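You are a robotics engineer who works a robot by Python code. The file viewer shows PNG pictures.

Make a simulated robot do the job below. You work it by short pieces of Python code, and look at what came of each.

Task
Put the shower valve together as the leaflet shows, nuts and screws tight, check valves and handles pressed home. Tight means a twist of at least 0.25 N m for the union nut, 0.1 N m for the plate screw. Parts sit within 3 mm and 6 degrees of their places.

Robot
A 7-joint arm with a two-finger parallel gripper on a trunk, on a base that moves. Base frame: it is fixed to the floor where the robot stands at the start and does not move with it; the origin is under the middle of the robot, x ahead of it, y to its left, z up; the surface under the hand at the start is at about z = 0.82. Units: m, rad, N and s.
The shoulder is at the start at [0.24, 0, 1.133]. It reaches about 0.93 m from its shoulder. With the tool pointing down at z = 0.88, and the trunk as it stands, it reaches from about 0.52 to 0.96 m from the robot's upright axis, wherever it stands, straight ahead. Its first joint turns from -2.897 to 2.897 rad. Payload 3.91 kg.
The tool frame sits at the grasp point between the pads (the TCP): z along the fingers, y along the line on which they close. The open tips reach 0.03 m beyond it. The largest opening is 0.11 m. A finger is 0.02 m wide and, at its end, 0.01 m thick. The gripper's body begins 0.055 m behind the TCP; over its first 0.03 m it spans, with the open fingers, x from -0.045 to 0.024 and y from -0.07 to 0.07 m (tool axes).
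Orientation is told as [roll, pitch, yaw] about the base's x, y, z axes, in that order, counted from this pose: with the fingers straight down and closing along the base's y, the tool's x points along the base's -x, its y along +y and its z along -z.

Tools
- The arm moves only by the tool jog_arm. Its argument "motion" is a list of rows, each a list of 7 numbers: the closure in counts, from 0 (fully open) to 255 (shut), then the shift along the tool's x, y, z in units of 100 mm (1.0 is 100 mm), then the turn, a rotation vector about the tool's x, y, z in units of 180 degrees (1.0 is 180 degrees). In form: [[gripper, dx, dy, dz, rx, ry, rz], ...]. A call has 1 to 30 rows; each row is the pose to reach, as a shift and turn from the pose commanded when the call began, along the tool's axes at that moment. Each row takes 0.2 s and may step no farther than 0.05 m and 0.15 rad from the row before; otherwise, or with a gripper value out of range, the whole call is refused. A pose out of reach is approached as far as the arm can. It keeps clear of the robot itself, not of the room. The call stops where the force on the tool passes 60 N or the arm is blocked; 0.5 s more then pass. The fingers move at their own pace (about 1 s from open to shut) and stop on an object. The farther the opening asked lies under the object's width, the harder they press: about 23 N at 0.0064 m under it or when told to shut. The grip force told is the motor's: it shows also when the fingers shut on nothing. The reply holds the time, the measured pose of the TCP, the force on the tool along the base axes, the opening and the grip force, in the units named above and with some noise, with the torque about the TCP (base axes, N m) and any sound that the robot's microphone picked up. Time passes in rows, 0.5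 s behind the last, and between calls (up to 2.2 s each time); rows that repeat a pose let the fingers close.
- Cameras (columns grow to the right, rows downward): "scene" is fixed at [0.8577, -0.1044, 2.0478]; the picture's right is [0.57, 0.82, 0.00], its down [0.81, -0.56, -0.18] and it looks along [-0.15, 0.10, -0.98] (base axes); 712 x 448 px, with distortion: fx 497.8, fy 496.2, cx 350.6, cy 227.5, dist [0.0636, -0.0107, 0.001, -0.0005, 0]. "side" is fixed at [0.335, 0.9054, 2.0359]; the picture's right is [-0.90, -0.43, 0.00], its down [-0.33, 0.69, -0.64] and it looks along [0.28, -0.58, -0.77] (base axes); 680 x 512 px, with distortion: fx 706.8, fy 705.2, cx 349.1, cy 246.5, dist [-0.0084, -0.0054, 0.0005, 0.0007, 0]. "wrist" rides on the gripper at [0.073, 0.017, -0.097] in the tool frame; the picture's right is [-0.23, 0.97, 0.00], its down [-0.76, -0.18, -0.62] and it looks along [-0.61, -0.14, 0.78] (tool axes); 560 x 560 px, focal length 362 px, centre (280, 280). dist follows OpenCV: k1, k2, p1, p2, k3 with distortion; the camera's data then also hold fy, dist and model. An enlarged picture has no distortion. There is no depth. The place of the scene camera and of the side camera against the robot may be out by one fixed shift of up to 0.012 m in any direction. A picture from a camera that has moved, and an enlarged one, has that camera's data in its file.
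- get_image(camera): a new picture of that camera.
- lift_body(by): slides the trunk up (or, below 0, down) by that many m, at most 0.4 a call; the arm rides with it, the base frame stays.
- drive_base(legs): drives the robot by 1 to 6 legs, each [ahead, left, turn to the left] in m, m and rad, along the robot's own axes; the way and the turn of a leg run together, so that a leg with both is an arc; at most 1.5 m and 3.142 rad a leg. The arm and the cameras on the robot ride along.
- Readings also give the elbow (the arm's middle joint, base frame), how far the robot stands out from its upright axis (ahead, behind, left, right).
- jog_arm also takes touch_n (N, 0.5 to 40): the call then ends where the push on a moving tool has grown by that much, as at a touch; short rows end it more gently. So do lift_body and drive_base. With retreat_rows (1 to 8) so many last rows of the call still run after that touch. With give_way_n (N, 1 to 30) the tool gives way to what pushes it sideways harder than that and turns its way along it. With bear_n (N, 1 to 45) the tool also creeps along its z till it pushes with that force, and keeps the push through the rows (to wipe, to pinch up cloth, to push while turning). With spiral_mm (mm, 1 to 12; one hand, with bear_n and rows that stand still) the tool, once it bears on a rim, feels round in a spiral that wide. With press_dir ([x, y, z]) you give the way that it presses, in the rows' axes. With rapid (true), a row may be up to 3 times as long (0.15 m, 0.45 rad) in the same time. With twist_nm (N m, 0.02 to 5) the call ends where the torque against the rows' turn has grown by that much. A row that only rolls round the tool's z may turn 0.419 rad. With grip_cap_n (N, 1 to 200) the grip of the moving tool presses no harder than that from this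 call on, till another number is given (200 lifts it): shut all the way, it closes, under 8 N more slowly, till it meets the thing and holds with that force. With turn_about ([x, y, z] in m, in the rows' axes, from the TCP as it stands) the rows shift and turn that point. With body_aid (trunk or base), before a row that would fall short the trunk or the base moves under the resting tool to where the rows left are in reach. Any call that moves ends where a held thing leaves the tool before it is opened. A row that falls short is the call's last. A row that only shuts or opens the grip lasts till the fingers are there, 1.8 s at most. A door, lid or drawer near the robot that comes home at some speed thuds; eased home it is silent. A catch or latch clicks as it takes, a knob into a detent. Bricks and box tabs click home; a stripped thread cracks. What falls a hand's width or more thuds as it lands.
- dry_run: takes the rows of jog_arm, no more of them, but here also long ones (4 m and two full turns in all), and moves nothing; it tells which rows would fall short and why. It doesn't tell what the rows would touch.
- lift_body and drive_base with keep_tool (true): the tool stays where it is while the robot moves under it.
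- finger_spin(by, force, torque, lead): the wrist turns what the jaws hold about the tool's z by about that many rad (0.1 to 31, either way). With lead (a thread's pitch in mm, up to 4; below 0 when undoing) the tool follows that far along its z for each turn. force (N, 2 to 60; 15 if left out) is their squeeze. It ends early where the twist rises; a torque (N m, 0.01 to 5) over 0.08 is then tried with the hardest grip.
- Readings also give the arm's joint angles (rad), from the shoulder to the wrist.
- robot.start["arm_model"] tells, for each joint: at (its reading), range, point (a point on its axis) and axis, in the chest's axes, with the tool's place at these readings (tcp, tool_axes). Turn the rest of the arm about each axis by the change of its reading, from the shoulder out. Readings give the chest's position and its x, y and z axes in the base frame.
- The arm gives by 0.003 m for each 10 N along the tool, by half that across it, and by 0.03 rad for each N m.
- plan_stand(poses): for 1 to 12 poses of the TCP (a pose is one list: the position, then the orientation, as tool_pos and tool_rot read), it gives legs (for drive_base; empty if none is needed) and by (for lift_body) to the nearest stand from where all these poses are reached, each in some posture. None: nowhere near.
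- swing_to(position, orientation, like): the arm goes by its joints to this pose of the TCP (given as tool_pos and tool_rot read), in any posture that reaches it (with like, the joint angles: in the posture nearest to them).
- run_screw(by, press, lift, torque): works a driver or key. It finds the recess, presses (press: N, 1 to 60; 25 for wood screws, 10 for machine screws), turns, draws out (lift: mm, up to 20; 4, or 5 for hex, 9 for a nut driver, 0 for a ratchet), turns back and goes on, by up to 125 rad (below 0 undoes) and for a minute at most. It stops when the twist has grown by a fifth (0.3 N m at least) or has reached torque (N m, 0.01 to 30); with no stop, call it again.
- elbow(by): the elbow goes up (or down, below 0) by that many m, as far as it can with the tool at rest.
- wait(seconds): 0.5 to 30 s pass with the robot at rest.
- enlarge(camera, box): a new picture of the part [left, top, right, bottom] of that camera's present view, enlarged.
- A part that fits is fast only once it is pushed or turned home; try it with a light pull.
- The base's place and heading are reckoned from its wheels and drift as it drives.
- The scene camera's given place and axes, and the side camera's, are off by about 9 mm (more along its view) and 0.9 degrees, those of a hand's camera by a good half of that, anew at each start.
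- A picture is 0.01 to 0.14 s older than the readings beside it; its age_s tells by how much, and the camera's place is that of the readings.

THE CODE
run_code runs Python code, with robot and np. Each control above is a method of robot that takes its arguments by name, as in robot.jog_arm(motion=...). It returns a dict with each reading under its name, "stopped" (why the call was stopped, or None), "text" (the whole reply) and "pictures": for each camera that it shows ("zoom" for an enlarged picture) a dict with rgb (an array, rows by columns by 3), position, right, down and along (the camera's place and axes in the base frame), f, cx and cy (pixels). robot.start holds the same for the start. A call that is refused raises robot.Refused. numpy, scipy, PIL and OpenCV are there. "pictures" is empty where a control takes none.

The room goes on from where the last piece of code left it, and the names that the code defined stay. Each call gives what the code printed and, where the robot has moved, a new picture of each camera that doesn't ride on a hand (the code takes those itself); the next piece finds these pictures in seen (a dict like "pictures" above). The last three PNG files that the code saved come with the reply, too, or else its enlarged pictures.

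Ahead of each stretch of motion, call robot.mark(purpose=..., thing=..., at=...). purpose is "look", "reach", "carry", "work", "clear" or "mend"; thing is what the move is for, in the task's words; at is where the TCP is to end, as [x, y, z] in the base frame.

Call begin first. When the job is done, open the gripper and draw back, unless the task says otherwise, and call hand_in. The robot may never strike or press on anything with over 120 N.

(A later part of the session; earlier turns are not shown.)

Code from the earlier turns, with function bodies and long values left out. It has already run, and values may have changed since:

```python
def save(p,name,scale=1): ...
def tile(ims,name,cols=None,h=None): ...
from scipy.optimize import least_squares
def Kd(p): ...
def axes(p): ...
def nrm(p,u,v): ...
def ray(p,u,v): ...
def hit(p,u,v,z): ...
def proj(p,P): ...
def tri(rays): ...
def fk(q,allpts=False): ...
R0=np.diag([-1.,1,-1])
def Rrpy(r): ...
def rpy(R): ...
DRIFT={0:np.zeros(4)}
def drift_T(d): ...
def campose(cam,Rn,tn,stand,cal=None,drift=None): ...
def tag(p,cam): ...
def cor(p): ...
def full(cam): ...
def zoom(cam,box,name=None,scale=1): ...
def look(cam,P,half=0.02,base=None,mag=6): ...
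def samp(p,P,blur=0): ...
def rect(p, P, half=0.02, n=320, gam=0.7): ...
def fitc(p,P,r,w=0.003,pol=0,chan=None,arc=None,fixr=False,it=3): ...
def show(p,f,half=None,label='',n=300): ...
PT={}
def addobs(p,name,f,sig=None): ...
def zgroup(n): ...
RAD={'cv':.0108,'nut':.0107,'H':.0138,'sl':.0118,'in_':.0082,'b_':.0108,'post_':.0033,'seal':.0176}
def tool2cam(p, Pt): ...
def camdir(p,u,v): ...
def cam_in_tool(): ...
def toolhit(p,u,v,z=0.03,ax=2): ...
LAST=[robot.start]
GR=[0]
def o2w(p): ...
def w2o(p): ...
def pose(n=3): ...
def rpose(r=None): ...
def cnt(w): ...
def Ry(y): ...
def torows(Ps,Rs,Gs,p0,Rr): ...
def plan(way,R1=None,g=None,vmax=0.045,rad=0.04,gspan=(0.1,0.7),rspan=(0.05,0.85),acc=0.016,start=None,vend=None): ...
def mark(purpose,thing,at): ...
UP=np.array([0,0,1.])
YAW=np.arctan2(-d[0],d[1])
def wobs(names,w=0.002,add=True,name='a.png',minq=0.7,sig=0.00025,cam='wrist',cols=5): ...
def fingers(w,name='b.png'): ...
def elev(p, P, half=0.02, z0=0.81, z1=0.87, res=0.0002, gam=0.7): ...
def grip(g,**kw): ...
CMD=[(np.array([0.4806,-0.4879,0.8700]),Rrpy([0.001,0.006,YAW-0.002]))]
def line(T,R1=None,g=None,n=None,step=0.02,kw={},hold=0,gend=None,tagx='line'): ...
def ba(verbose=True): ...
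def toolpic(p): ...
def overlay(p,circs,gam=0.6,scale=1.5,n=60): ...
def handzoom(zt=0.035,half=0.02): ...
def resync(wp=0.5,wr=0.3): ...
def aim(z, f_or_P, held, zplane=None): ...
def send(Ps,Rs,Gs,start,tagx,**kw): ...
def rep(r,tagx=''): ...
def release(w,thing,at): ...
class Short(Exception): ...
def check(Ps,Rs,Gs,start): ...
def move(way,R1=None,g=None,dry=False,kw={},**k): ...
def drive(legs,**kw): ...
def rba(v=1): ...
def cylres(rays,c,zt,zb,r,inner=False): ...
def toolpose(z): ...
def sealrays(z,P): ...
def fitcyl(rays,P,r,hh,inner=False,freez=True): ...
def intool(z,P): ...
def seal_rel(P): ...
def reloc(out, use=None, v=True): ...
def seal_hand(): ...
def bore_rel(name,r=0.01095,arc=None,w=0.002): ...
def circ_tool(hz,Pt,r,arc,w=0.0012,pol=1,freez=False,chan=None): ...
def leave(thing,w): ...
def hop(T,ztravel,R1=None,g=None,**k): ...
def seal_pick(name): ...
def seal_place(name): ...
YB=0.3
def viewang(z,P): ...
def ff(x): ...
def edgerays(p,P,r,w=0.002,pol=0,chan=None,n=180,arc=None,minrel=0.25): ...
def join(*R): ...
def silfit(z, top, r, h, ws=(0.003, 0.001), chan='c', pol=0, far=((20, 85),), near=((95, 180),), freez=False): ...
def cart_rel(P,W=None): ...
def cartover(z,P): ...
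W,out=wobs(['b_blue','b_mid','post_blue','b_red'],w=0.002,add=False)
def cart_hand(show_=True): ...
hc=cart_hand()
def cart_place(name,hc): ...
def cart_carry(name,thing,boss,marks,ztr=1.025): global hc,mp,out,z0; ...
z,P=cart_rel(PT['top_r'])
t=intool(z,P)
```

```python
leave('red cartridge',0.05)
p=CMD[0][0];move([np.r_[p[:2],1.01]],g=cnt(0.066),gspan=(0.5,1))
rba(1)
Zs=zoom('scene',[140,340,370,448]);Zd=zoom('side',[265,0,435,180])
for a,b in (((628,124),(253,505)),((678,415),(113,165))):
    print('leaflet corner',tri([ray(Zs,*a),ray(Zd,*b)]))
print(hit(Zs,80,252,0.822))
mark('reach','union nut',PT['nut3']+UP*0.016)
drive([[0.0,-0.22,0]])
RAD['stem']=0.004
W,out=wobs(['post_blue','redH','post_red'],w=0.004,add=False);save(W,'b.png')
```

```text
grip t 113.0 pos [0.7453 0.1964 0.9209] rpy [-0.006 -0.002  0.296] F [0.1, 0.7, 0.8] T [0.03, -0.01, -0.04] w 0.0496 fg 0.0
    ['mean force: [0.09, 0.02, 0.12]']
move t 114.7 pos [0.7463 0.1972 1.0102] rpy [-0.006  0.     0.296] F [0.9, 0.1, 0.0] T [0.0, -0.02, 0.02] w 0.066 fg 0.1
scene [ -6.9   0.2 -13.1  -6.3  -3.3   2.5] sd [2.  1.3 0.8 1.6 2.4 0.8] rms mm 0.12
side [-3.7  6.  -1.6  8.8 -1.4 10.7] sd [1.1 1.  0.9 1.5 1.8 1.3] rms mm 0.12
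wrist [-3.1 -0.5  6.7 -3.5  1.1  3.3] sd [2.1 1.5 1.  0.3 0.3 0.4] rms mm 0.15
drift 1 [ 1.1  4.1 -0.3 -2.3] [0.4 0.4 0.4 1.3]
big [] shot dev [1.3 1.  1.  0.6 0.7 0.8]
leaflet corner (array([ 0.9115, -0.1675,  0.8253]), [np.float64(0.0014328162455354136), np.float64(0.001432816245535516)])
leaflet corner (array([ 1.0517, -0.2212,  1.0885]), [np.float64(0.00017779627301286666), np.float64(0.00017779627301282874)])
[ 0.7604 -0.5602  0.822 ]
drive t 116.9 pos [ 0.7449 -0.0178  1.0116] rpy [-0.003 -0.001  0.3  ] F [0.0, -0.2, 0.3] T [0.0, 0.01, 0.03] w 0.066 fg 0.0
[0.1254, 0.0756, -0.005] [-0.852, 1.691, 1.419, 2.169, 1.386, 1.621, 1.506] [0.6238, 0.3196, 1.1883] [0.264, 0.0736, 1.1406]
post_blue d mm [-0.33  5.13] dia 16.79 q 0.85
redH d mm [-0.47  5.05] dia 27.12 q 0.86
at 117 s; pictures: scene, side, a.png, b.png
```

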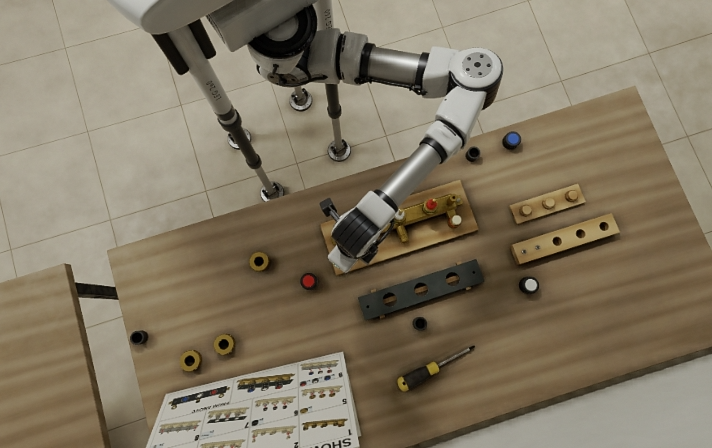

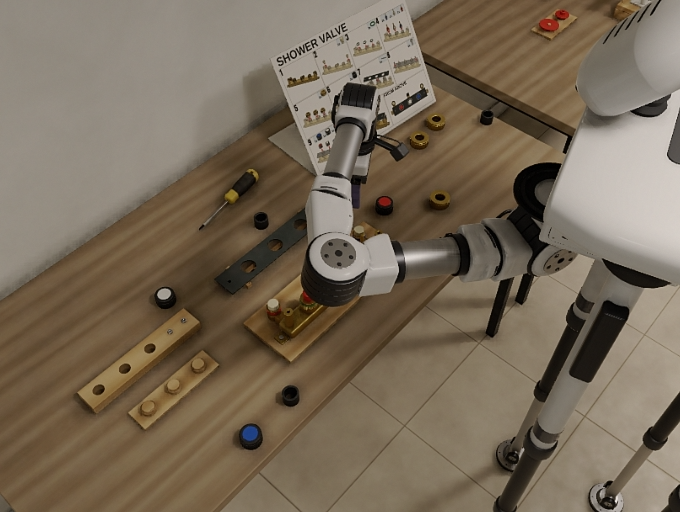

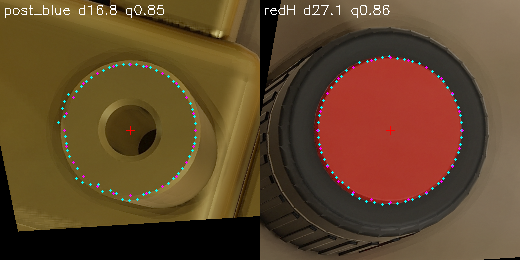

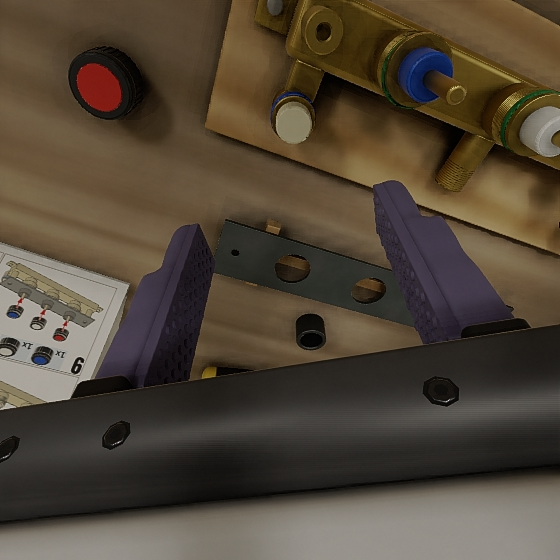

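```python
po=w2o(CMD[0][0]);DRIFT[2][1]-=0.005;CMD[0]=(o2w(po),CMD[0][1])
W,out=wobs(['post_blue','redH','sl2'],w=0.0015,sig=0.0002);rba(1)
YN=-0.37
T=PT['nut3']+UP*0.075
move([np.r_[T[:2]+[-0.015,0.01],1.0],T],Ry(YN),rad=0.07,acc=0.014)
W,out=wobs(['nut3','nut2'],w=0.003,add=False,name='c.png');save(W,'b.png');print(LAST[0]['joint angles'])
```

```text
post_blue d mm [-0.37  0.04] dia 6.53 q 1.0
redH d mm [-0.43  0.04] dia 27.08 q 0.88
sl2 d mm [-1.74 -1.04] dia 23.02 q 1.0
scene [ -7.2   0.2 -13.1  -6.3  -3.6   2.5] sd [2.  1.3 0.8 1.6 2.4 0.8] rms mm 0.14
side [-3.6  5.9 -1.6  8.9 -1.3 10.8] sd [1.1 1.  0.9 1.5 1.8 1.3] rms mm 0.12
wrist [-4.1 -0.   7.  -3.6  0.9  3.2] sd [1.8 1.4 1.  0.3 0.3 0.4] rms mm 0.14
drift 1 [ 1.1  4.1 -0.4 -2.2] [0.4 0.4 0.4 1.3]
drift 2 [ 0.9 -0.9  0.3 -0.4] [0.7 0.7 0.5 2.1]
big [] shot dev [1.3 1.  0.9 0.6 0.7 0.8]
move t 120.5 pos [ 0.7262 -0.4732  0.9179] rpy [-0.005 -0.007 -0.373] F [0.2, 0.0, -0.6] T [-0.02, 0.02, -0.01] w 0.066 fg 0.1
nut3 d mm [0.73 0.71] dia 23.23 q 0.93
nut2 d mm [0.57 0.84] dia 23.27 q 0.92
[0.449, 1.585, 1.646, 1.077, 1.527, 1.504, 1.991]
at 120 s; pictures: scene, side, a.png, c.png, b.png
```

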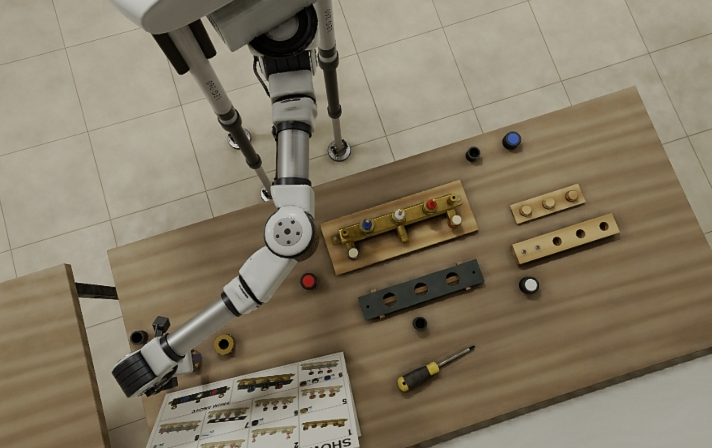

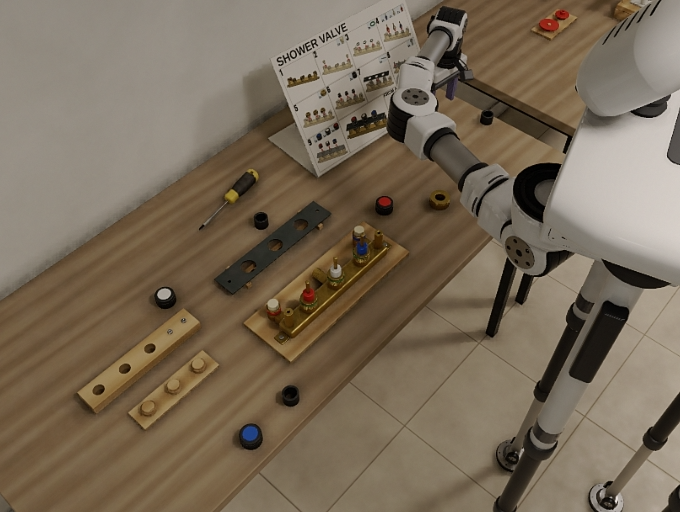

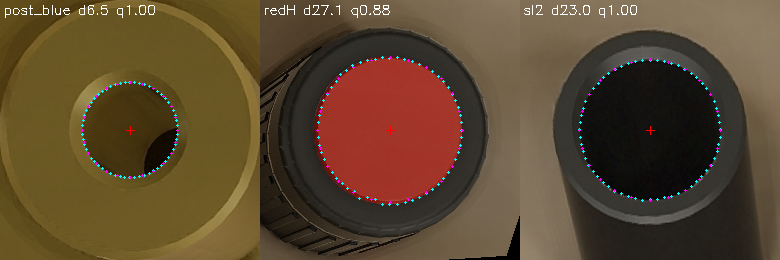

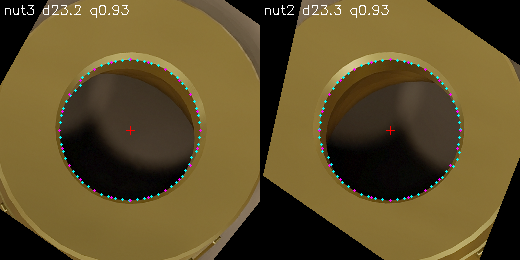

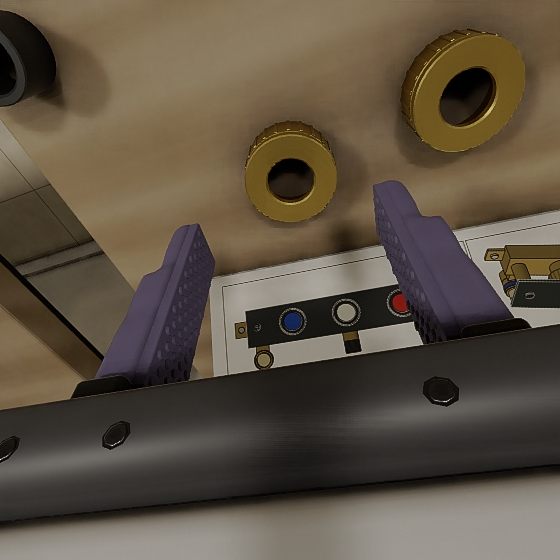

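```python
for k in ('nut3','nut2'): addobs(out[k][0],k,out[k][1],0.0002)
resync(0,0.6)
def nut_hand(zt=0.016,w=0.002,name='a.png'):
    hz=handzoom(zt,0.03);f=fitc(hz,[0,0,-zt],0.0116,w=w,pol=1)
    P=f['P'].copy()
    for ww in (0.001,0.0005):
        a=viewang(hz,P);P,e=fitcyl(edgerays(hz,P,0.01155,ww,1,None,arc=[(a-170,a+170)]),P,0.01155,0,freez=True)
    print('nut hole in tool',np.round(R0@f['P']*1000,2),round(f['r']*2000,2),round(f['q'],2),'free z',np.round(R0@P*1000,2),round(e*1000,3))
    if name: save(overlay(hz,[(f['P'],f['r']),(f['P']+UP*0.001,0.0225),(f['P']-UP*0.02,0.0235)],scale=1.2),name)
    return R0@f['P']
d=aim(*out['nut3'],[0,0,0.016]);print(d)
line(CMD[0][0]+d,Ry(YN),g=cnt(0.062),step=0.014)
hn=nut_hand()
```

```text
[ 0.0028  0.0007 -0.0604]
line t 122.0 pos [ 0.7317 -0.4705  0.8586] rpy [-0.001  0.001 -0.373] F [0.3, -1.1, -0.6] T [0.04, 0.01, 0.0] w 0.0617 fg 0.0
nut hole in tool [ 0.5  -1.22 16.  ] 23.05 0.95 free z [ 0.38 -1.24 16.18] 0.014
at 122 s; pictures: scene, side, a.png
```

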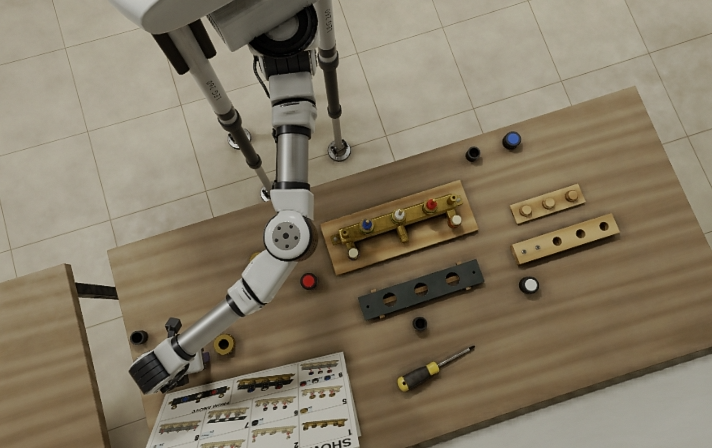

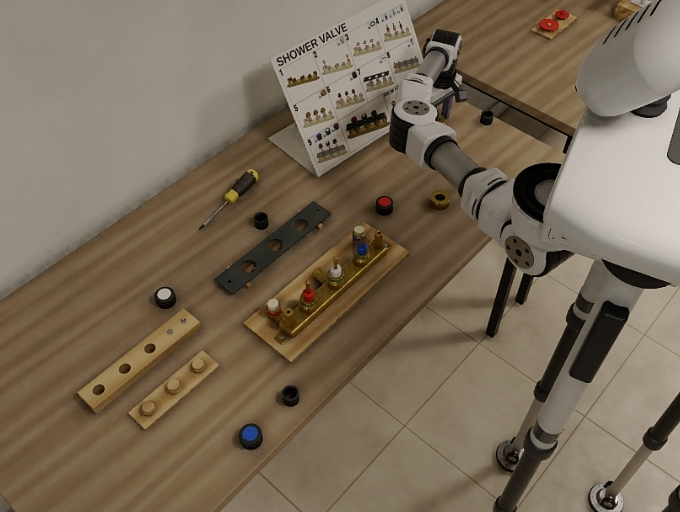

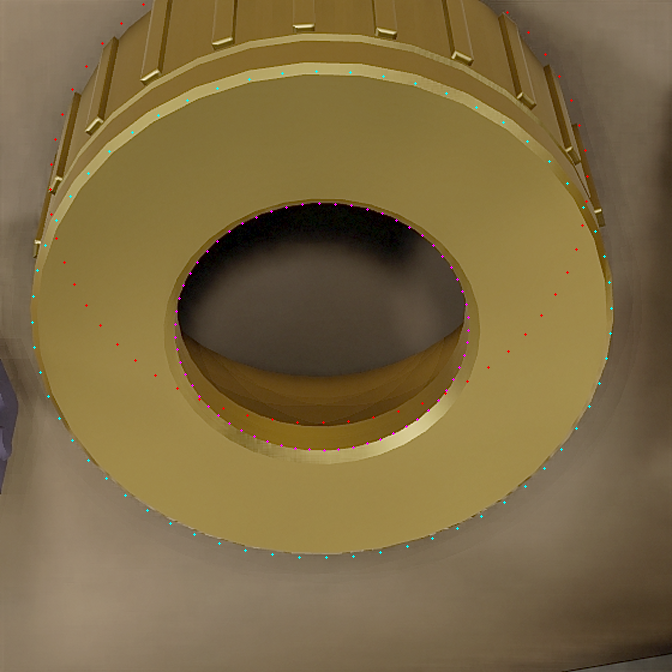

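```python
def cartobs(names,cam,add=True,sig=0.00025,W=None):
    W=W or full(cam);out={};ims=[]
    for k in names:
        z=look(cam,PT[k],0.03,W)
        if z is None: continue
        try: Q,e,rays=silfit(z,PT[k]-UP*0.0008,0.0109,0.017,far=((35,85),),ws=(0.0025,0.001))
        except Exception as ex: print(k,ex);continue
        Q=Q+UP*0.0008;f=dict(P=Q,r=0.011,q=1.0 if e<0.00013 else 0.8 if e<0.0002 else 0);out[k]=(z,f);print(cam,k,np.round((Q-PT[k])*1000,2),round(e*1000,3),len(rays[1]));ims.append(cartover(z,Q))
        if add and f['q']: addobs(z,k,f,sig)
    return out,ims
for c in ('blue','mid','red'): PT['cart_'+c]=np.r_[PT['b_'+c][:2],0.908]
o1,i1=cartobs(['cart_blue','cart_mid','cart_red'],'scene');o2,i2=cartobs(['cart_blue','cart_mid','cart_red'],'side')
rba(0)
for c in ('blue','mid','red'): print(c,PT['cart_'+c],np.round((PT['cart_'+c]-PT['b_'+c])*1000,1))
p,R=CMD[0]
line(p+R@np.array([0.0003,-0.001,0]),gend=255)
hn=nut_hand(name=None)
mark('carry','union nut',PT['b_blue']+UP*0.03)
p=CMD[0][0];T=np.r_[PT['b_blue'][:2],0.995]
move([np.r_[p[:2]+[-0.01,0.005],1.0],T+UP*0.005,T],Ry(YAW),rad=0.07,acc=0.014)
W,out=wobs(['post_blue','post_red'],add=False);save(W,'b.png')
o3,i3=cartobs(['cart_mid','cart_red'],'wrist',add=False,W=W);out.update(o3);z0,mp=reloc(out)
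hn=nut_hand(name='c.png');print(LAST[0]['joint angles'])
```

```text
scene cart_blue [-0.84  0.09  0.  ] 0.039 136
scene cart_mid [-0.35  0.19  0.  ] 0.097 136
scene cart_red [-0.59  0.07  0.  ] 0.11 136
side cart_blue [-0.47 -0.38  0.  ] 0.056 136
side cart_mid [-0.06  0.12  0.  ] 0.088 136
side cart_red [-0.32 -0.61  0.  ] 0.09 136
blue [0.7011 0.0431 0.9085] [-0.7  0.  22.9]
mid [0.7237 0.1202 0.9085] [-0.2  0.3 22.9]
red [0.7456 0.1965 0.9085] [-0.5 -0.2 22.9]
line t 123.3 pos [ 0.728  -0.4722  0.8569] rpy [ 0.001 -0.003 -0.373] F [-1.1, 0.2, 0.1] T [0.02, -0.02, -0.02] w 0.0455 fg 22.7
nut hole in tool [-0.13  0.19 16.  ] 23.16 0.97 free z [ 0.11  0.24 15.64] 0.02
move t 127.6 pos [0.7015 0.0426 0.9962] rpy [-0.005  0.003 -0.279] F [-0.1, 0.2, -1.6] T [0.02, 0.01, 0.0] w 0.0455 fg 22.7
post_blue d mm [-1.07  0.15] dia 6.87 q 0.97
wrist cart_mid [-1.51 -0.12  0.  ] 0.05 136
reloc ['post_blue', 'cart_mid'] [-1.1  -0.03 -0.51  2.31] max res 0.1
nut hole in tool [-0.6   0.06 16.  ] 24.88 0.82 free z [ 1.97  0.51 13.16] 0.102
[-1.086, 1.621, 1.396, 2.344, 1.407, 1.658, 2.149]
at 128 s; pictures: scene, side, a.png, b.png, c.png
```

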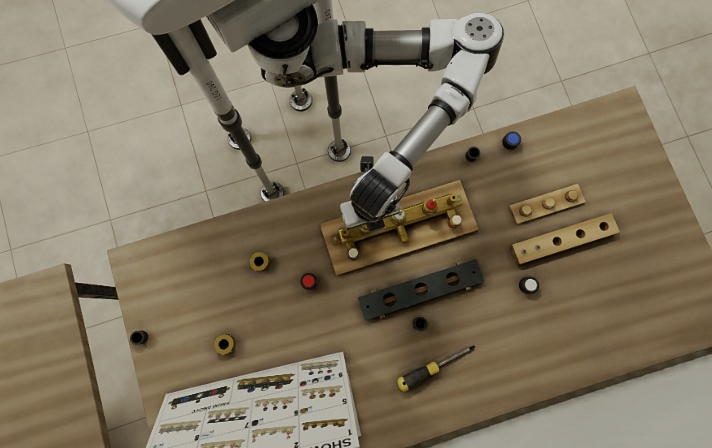

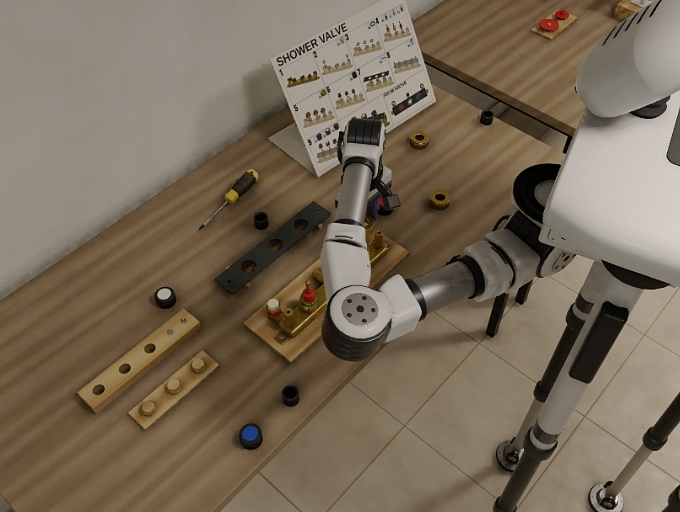

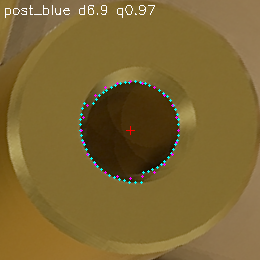

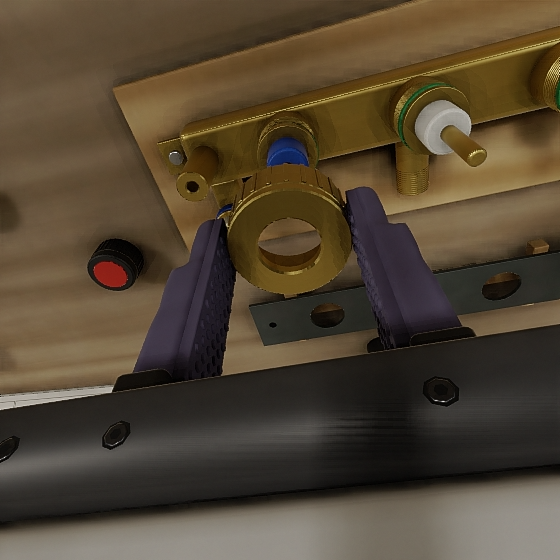

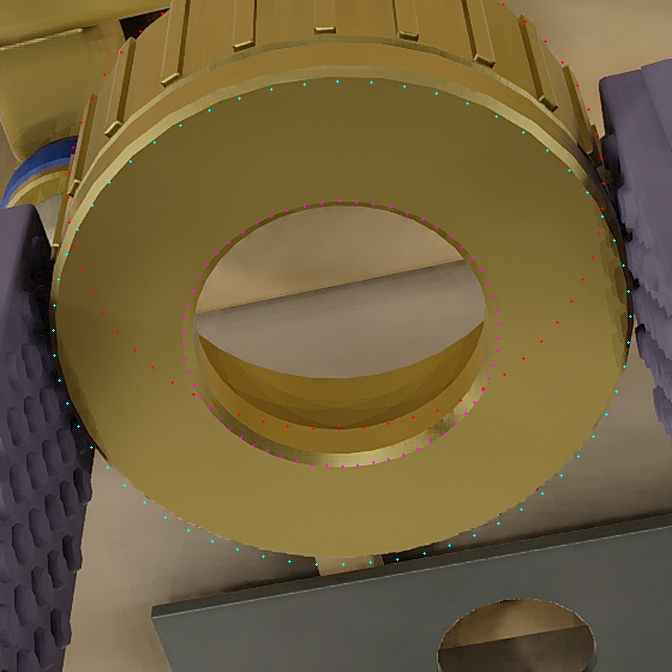

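```python
hn=np.array([0.0001,0.0002,0.0156])
addobs(out['post_blue'][0],'post_blue',out['post_blue'][1],0.0002)
tgt=0.5*(PT['cart_blue']+np.r_[PT['b_blue'][:2],PT['cart_blue'][2]])
d=aim(z0,mp(tgt),hn+[0,0,0.008]);print(d)
line(CMD[0][0]+d,step=0.014)
def stem_in_tool(ztop,name='a.png'):
    # the stem's tip, seen above the held part; ztop: tool z of the cartridge body's top
    hz=toolpic(zoom('wrist',[205,162,375,332]));P=np.array([0,0,-ztop+0.034])
    for w in (0.0025,0.0008):
        a=viewang(hz,P);R4=edgerays(hz,P,0.004,w,0,None,arc=[(a-100,a+100)]);P,e=fitcyl(R4,P,0.004,0,freez=False)
    Q=P-UP*0.034;print('stem in tool',np.round(R0@Q*1000,2),round(e*1000,3))
    if name: save(overlay(hz,[(Q-UP*0.0008,0.011),(Q,0.004),(P,0.004),(R0@hn,0.0115),(Q-UP*0.026,0.0172),(Q-UP*0.038,0.0172)],scale=1.6),name)
    return R0@Q
s_=stem_in_tool(0.0236)
```

```text
[ 0.0005  0.0003 -0.0645]
line t 129.0 pos [0.7011 0.0432 0.9309] rpy [-0.005  0.003 -0.277] F [-0.9, 0.0, -1.5] T [-0.02, -0.01, 0.05] w 0.0455 fg 23.0
stem in tool [ 0.8   0.19 23.6 ] 0.079
at 129 s; pictures: scene, side, a.png
```

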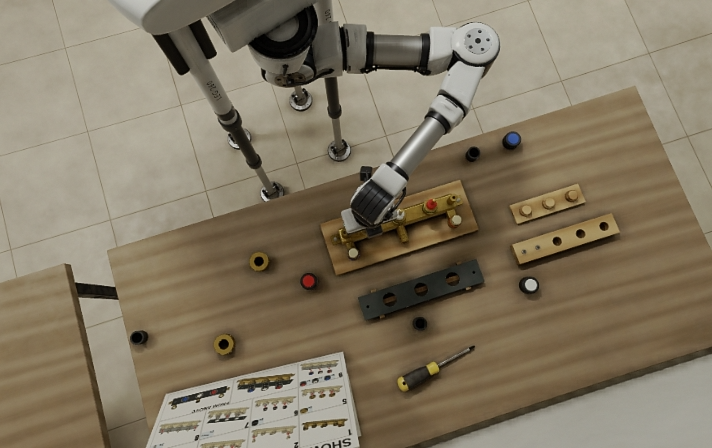

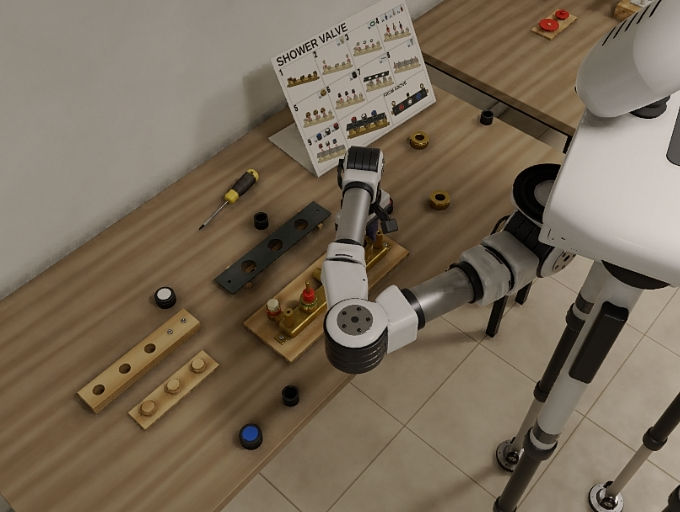

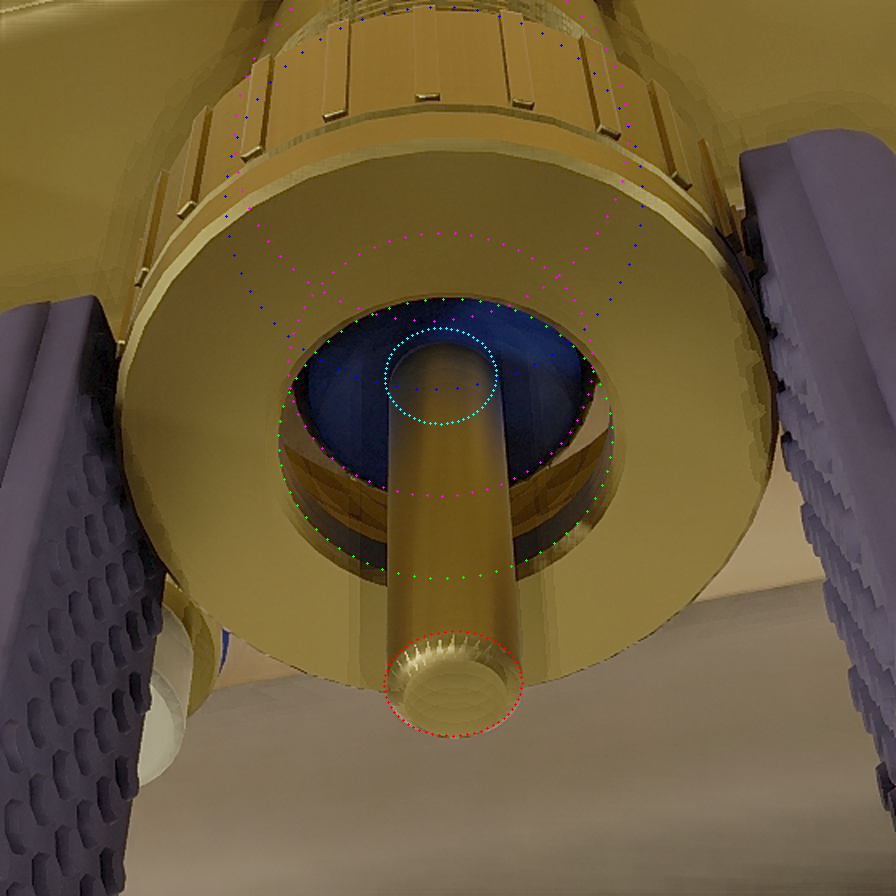

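```python
p=CMD[0][0].copy()
r=line(p-UP*0.026,step=0.004,kw=dict(touch_n=5))
print('down',round((p[2]-CMD[0][0][2])*1000,1))
s_=stem_in_tool(0.0236-(p[2]-CMD[0][0][2]))
```

```text
line t 130.7 pos [0.7016 0.0432 0.9164] rpy [-0.005  0.003 -0.277] F [-1.4, -0.7, 0.2] T [0.04, -0.06, -0.03] w 0.0455 fg 22.3
    ["stopped in row 6: the force on the tool changed by as much as was asked; the commanded pose now lies on the row's line, as far along as the tool got"]
down 14.0
stem in tool [0.09 0.31 9.56] 0.049
at 131 s; pictures: scene, side, a.png
```

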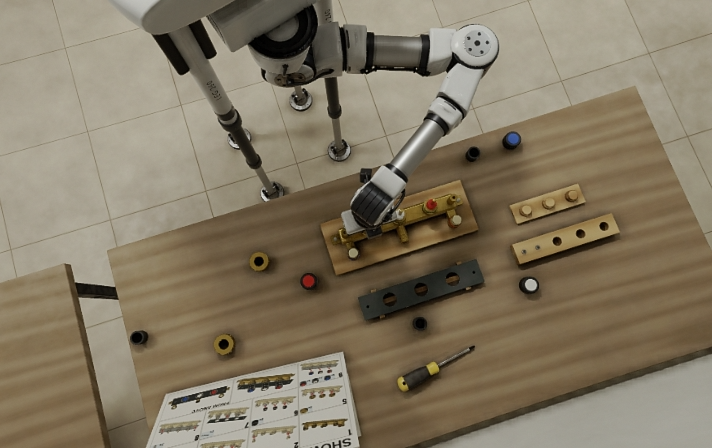

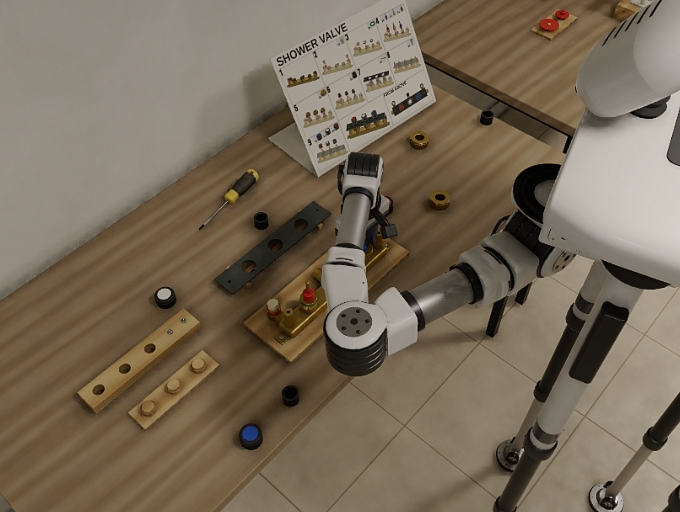

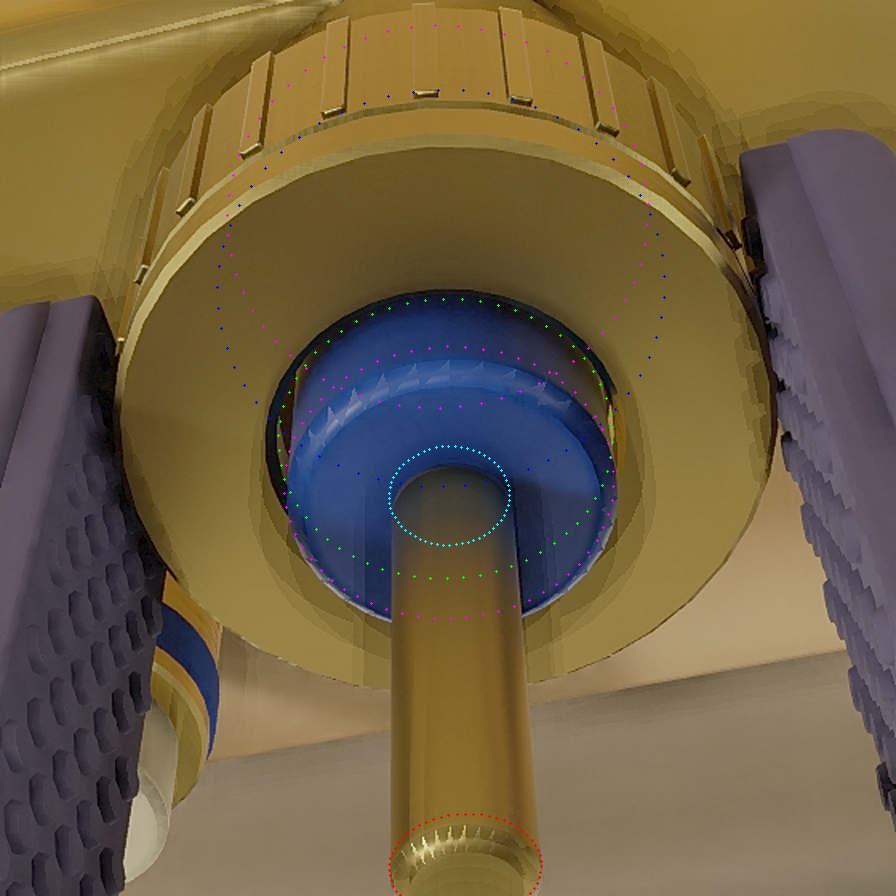

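```python
W=full('wrist');zz=zoom('wrist',[205,162,375,332])
for uv in ((565,192),(612,180),(700,185),(740,270),(763,368),(835,367),(880,500)):
    print(np.round(toolhit(zz,uv[0]/1.6,uv[1]/1.6,0.01,0)*1000-[0,10.4,0],1))
def spin(**kw):
    r=robot.finger_spin(**kw);rep(r,'spin');CMD[0]=rpose();GR[0]=cnt(r['gripper_width']);print(r['joint angles']);return r
mark('work','union nut',np.r_[PT['b_blue'][:2],0.911])
r=spin(by=6.3,force=15,torque=0.4,lead=1.5)
save(full('wrist'),'b.png')
tile([elev(look('side',PT['b_blue']+UP*0.02,0.04),PT['b_blue'],half=0.04,z0=0.83,z1=0.96,res=0.0002)],'a.png')
```

```text
[10.   1.  29.4]
[10.   4.4 29.6]
[10.  10.2 26.1]
[10.  11.1 13.6]
[10.  10.8  1.8]
[10.  14.7  0.4]
[ 10.   14.7 -12.9]
spin t 157.6 pos [0.7022 0.0426 0.9141] rpy [ 0.     0.002 -0.297] F [0.0, 0.3, 0.2] T [0.02, 0.02, 0.0] w 0.0695 fg 0.2
    ['mean force: [0.22, 0.08, 0.06]', 'fingers rolled: 6.301', 'strokes: 3']
[-1.073, 1.726, 1.695, 2.358, 1.546, 1.375, 2.164]
at 158 s; pictures: scene, side, b.png, a.png
```

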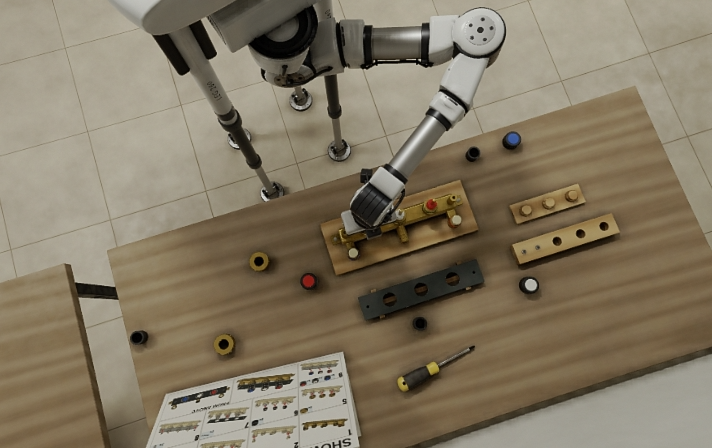

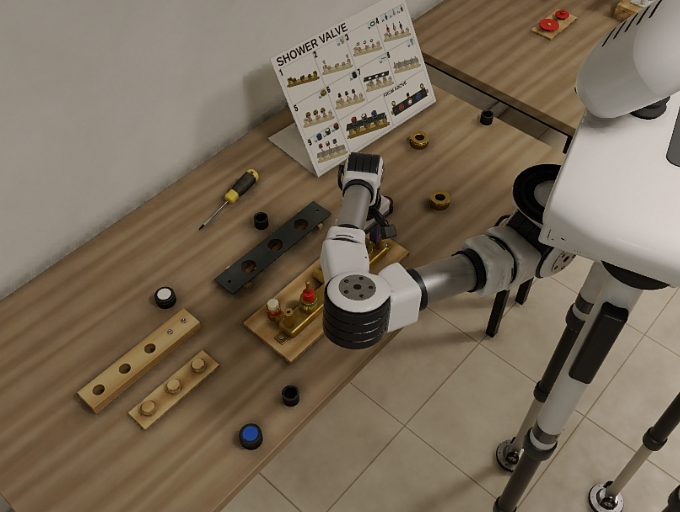

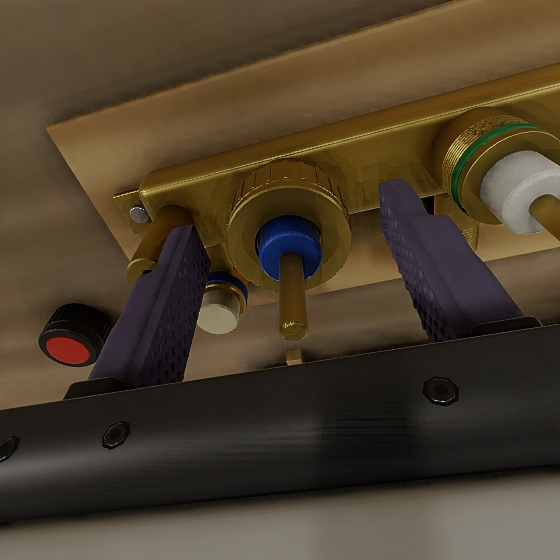

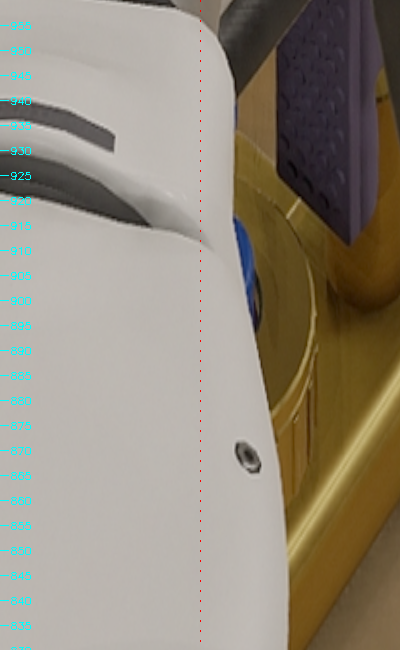

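```python
def nut_state(name='a.png',zt=0.016):
    hz=toolpic(zoom('wrist',[190,145,390,345]))
    P=np.array([0,0,-zt+0.001])
    for w in (0.003,0.0012,0.0006):
        a=viewang(hz,P);R1=edgerays(hz,P,0.0225,w,0,None,arc=[(a+20,a+100),(a-100,a-20)]);P,e=fitcyl(R1,P,0.0225,0.0,freez=True)
    S=np.array([P[0],P[1],P[2]+0.043])
    for w in (0.004,0.0015,0.0006):
        a=viewang(hz,S);R4=edgerays(hz,S,0.004,w,0,None,arc=[(a-100,a+100)])
        s=least_squares(lambda x: np.r_[cylres(R4,x,x[2],x[2],0.004),(x[:2]-P[:2])*0.5],S,loss='cauchy',f_scale=1.5e-4,x_scale=1e-3);S=s.x
    print('nut top in tool',np.round(R0@P*1000,2),round(e*1000,3),'stem tip',np.round(R0@S*1000,2),'tip above nut',round((S[2]-P[2])*1000,2))
    if name: save(overlay(hz,[(P,0.0225),(S,0.004),(S-UP*0.0348,0.011),(P-UP*0.001,0.0115)],scale=1.6),name)
    return R0@P,R0@S
nut_state();print(toolpose(full('wrist'))[0])
```

```text
nut top in tool [ 1.67  0.34 14.37] 0.044 stem tip [ -2.59  -0.18 -23.59] tip above nut 37.96
[0.7017 0.0434 0.9138]
at 158 s; pictures: a.png
```

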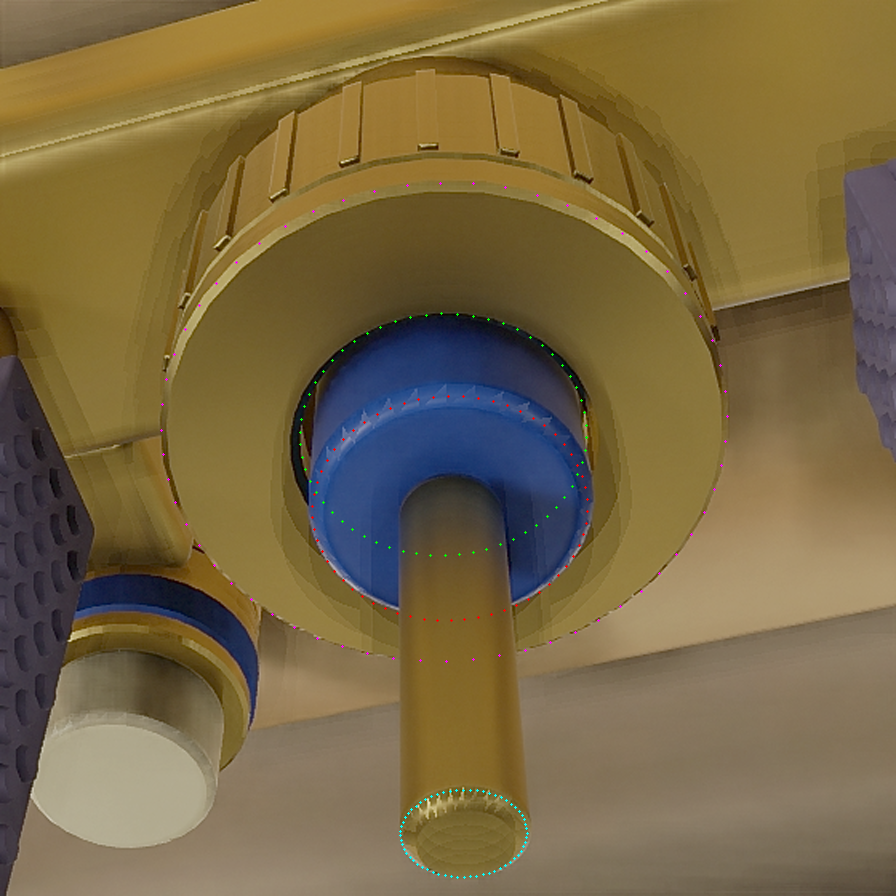

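```python
r=spin(by=31,force=15,torque=0.4,lead=1.5)
nut_state();print(toolpose(full('wrist'))[0])
```

```text
spin t 216.9 pos [0.7019 0.0431 0.9107] rpy [-0.001  0.003 -0.651] F [0.2, 0.1, -0.2] T [0.0, -0.01, 0.0] w 0.0688 fg 0.1
    ['mean force: [0.02, 0.1, -0.01]', 'fingers rolled: 16.057', 'strokes: 6']
[-1.056, 1.81, 1.747, 2.358, 1.518, 1.281, 2.519]
nut top in tool [-0.5   0.02 15.7 ] 0.096 stem tip [  0.22   0.39 -29.79] tip above nut 45.49
[0.7006 0.0434 0.9108]
at 217 s; pictures: scene, side, a.png
```

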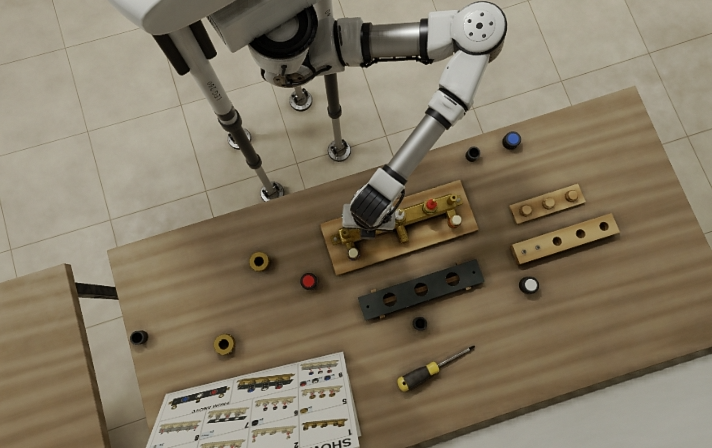

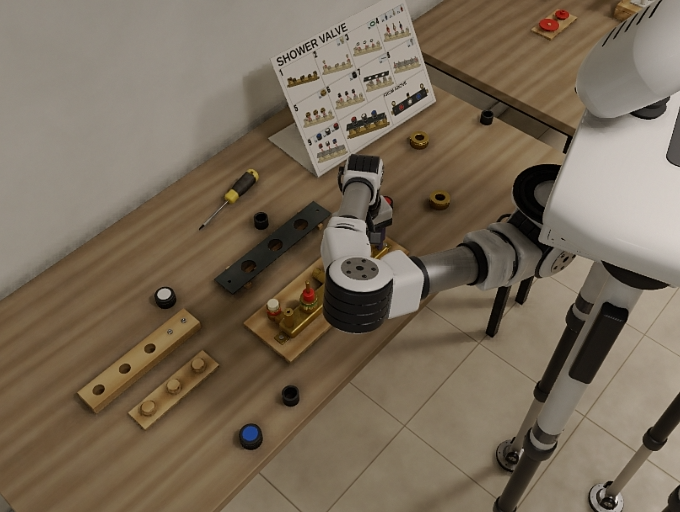

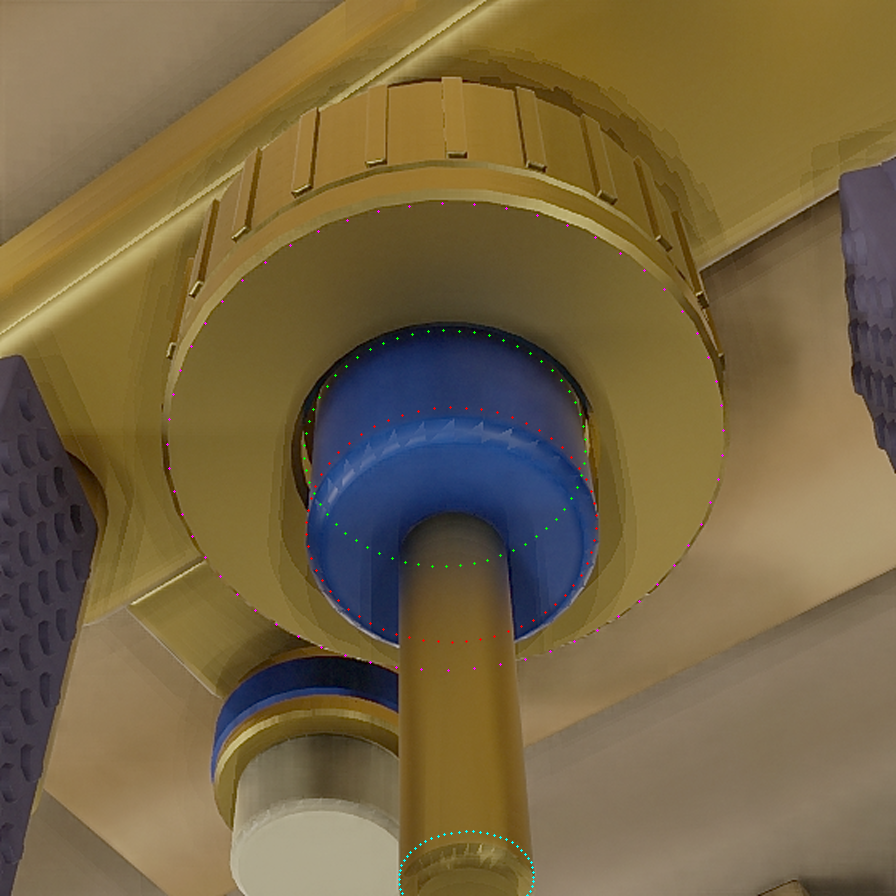

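```python
print(r['text']);print({k:v for k,v in r.items() if k not in('text','pictures')})
```

```text
clock: 216.9
tool_pos: [0.7011, 0.0443, 0.9105]
tool_rot: [-0.001, 0.003, -0.65]
contact_force: [0.2, 0.1, -0.2]
mean force: [0.02, 0.1, -0.01]
torque: [0.0, -0.01, 0.0]
gripper_width: 0.0688
finger_force: 0.1
joint angles: [-1.056, 1.81, 1.747, 2.358, 1.518, 1.281, 2.519]
elbow: [0.5663, 0.3637, 1.2191]
trunk travel left (down, up): [-0.653, 0.03]
robot x, y, heading: [0.1254, 0.0761, -0.005]
stands out: [0.631, 0.34, 0.36, 0.34]
chest position: [0.2634, 0.0756, 1.1373]
chest axes: [[1.0, -0.0006, 0.0], [0.0006, 1.0, 0.0], [0.0, 0.0, 1.0]]
fingers rolled: 16.057
strokes: 6
{'stopped': None, 'clock': 216.9, 'tool_pos': [0.7011, 0.0443, 0.9105], 'tool_rot': [-0.001, 0.003, -0.65], 'contact_force': [0.2, 0.1, -0.2], 'mean force': [0.02, 0.1, -0.01], 'torque': [0.0, -0.01, 0.0], 'gripper_width': 0.0688, 'finger_force': 0.1, 'joint angles': [-1.056, 1.81, 1.747, 2.358, 1.518, 1.281, 2.519], 'elbow': [0.5663, 0.3637, 1.2191], 'trunk travel left (down, up)': [-0.653, 0.03], 'robot x, y, heading': [0.1254, 0.0761, -0.005], 'stands out': [0.631, 0.34, 0.36, 0.34], 'chest position': [0.2634, 0.0756, 1.1373], 'chest axes': [[1.0, -0.0006, 0.0], [0.0006, 1.0, 0.0], [0.0, 0.0, 1.0]], 'fingers rolled': 16.057, 'strokes': 6}
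at 217 s; pictures: none, as the robot has not moved
```

```python
r=spin(by=31,force=15,torque=0.4,lead=1.5)
nut_state();print(toolpose(full('wrist'))[0])
```

```text
spin t 279.6 pos [0.7016 0.0428 0.911 ] rpy [0.    0.    1.648] F [0.3, -0.5, 0.9] T [0.0, 0.05, 0.01] w 0.0697 fg 0.2
    ['mean force: [-0.18, 0.03, -0.02]', 'fingers rolled: 11.327', 'strokes: 6']
[-1.035, 1.922, 1.798, 2.36, 1.47, 1.168, 0.227]
nut top in tool [-0.11  0.   16.55] 0.053 stem tip [  0.13   0.1  -29.75] tip above nut 46.3
[0.701  0.0442 0.9115]
at 280 s; pictures: scene, side, a.png
```

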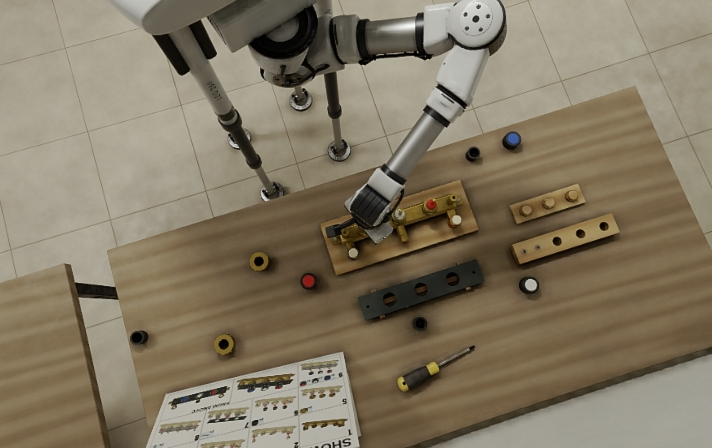

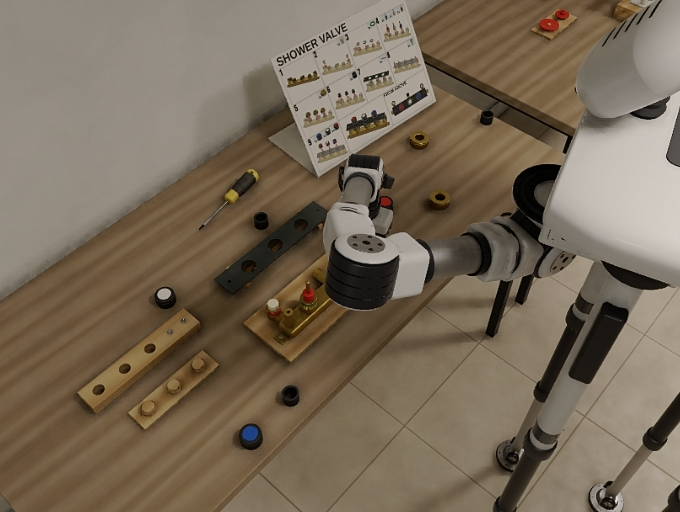

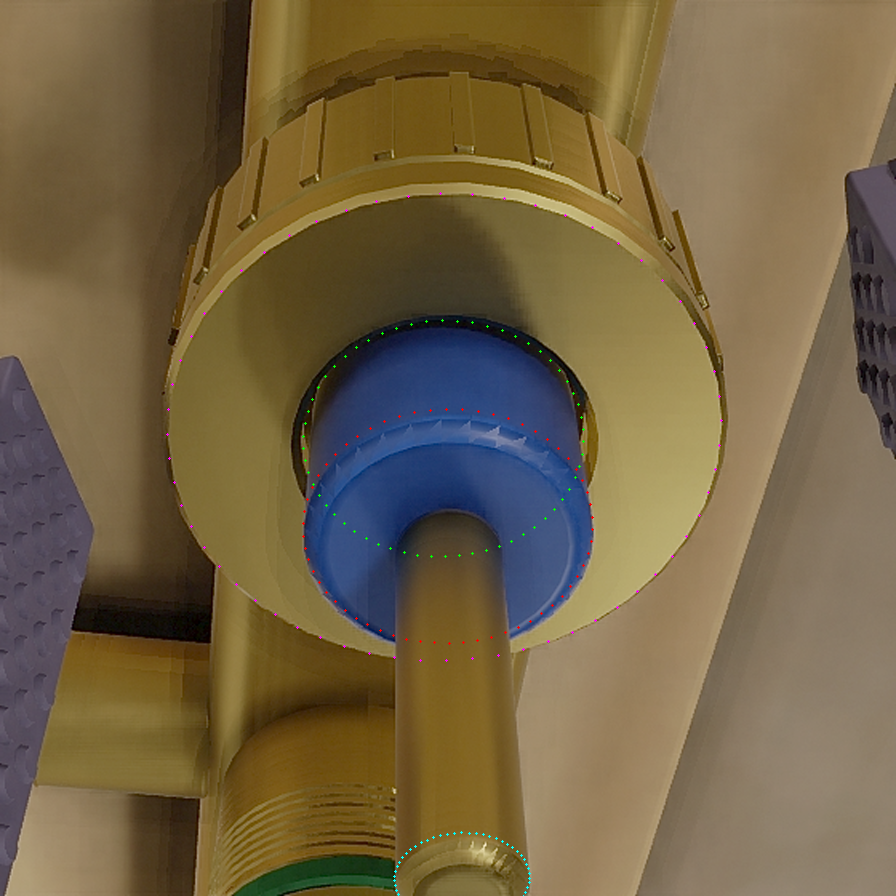

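```python
print(r['text'])
tile([look('side',PT['b_blue']+UP*0.02,0.04),look('scene',PT['b_blue']+UP*0.02,0.04)],'b.png',h=450);save(full('wrist'),'c.png')
```

```text
clock: 279.6
tool_pos: [0.7008, 0.044, 0.9108]
tool_rot: [0.0, 0.0, 1.649]
contact_force: [0.3, -0.5, 0.9]
mean force: [-0.18, 0.03, -0.02]
torque: [0.0, 0.05, 0.01]
gripper_width: 0.0697
finger_force: 0.2
joint angles: [-1.035, 1.922, 1.798, 2.36, 1.47, 1.168, 0.227]
elbow: [0.5658, 0.3529, 1.2538]
trunk travel left (down, up): [-0.653, 0.03]
robot x, y, heading: [0.1254, 0.0761, -0.005]
stands out: [0.635, 0.34, 0.35, 0.34]
chest position: [0.2634, 0.0756, 1.1373]
chest axes: [[1.0, -0.0006, 0.0], [0.0006, 1.0, 0.0], [0.0, 0.0, 1.0]]
fingers rolled: 11.327
strokes: 6
at 280 s; pictures: b.png, c.png
```

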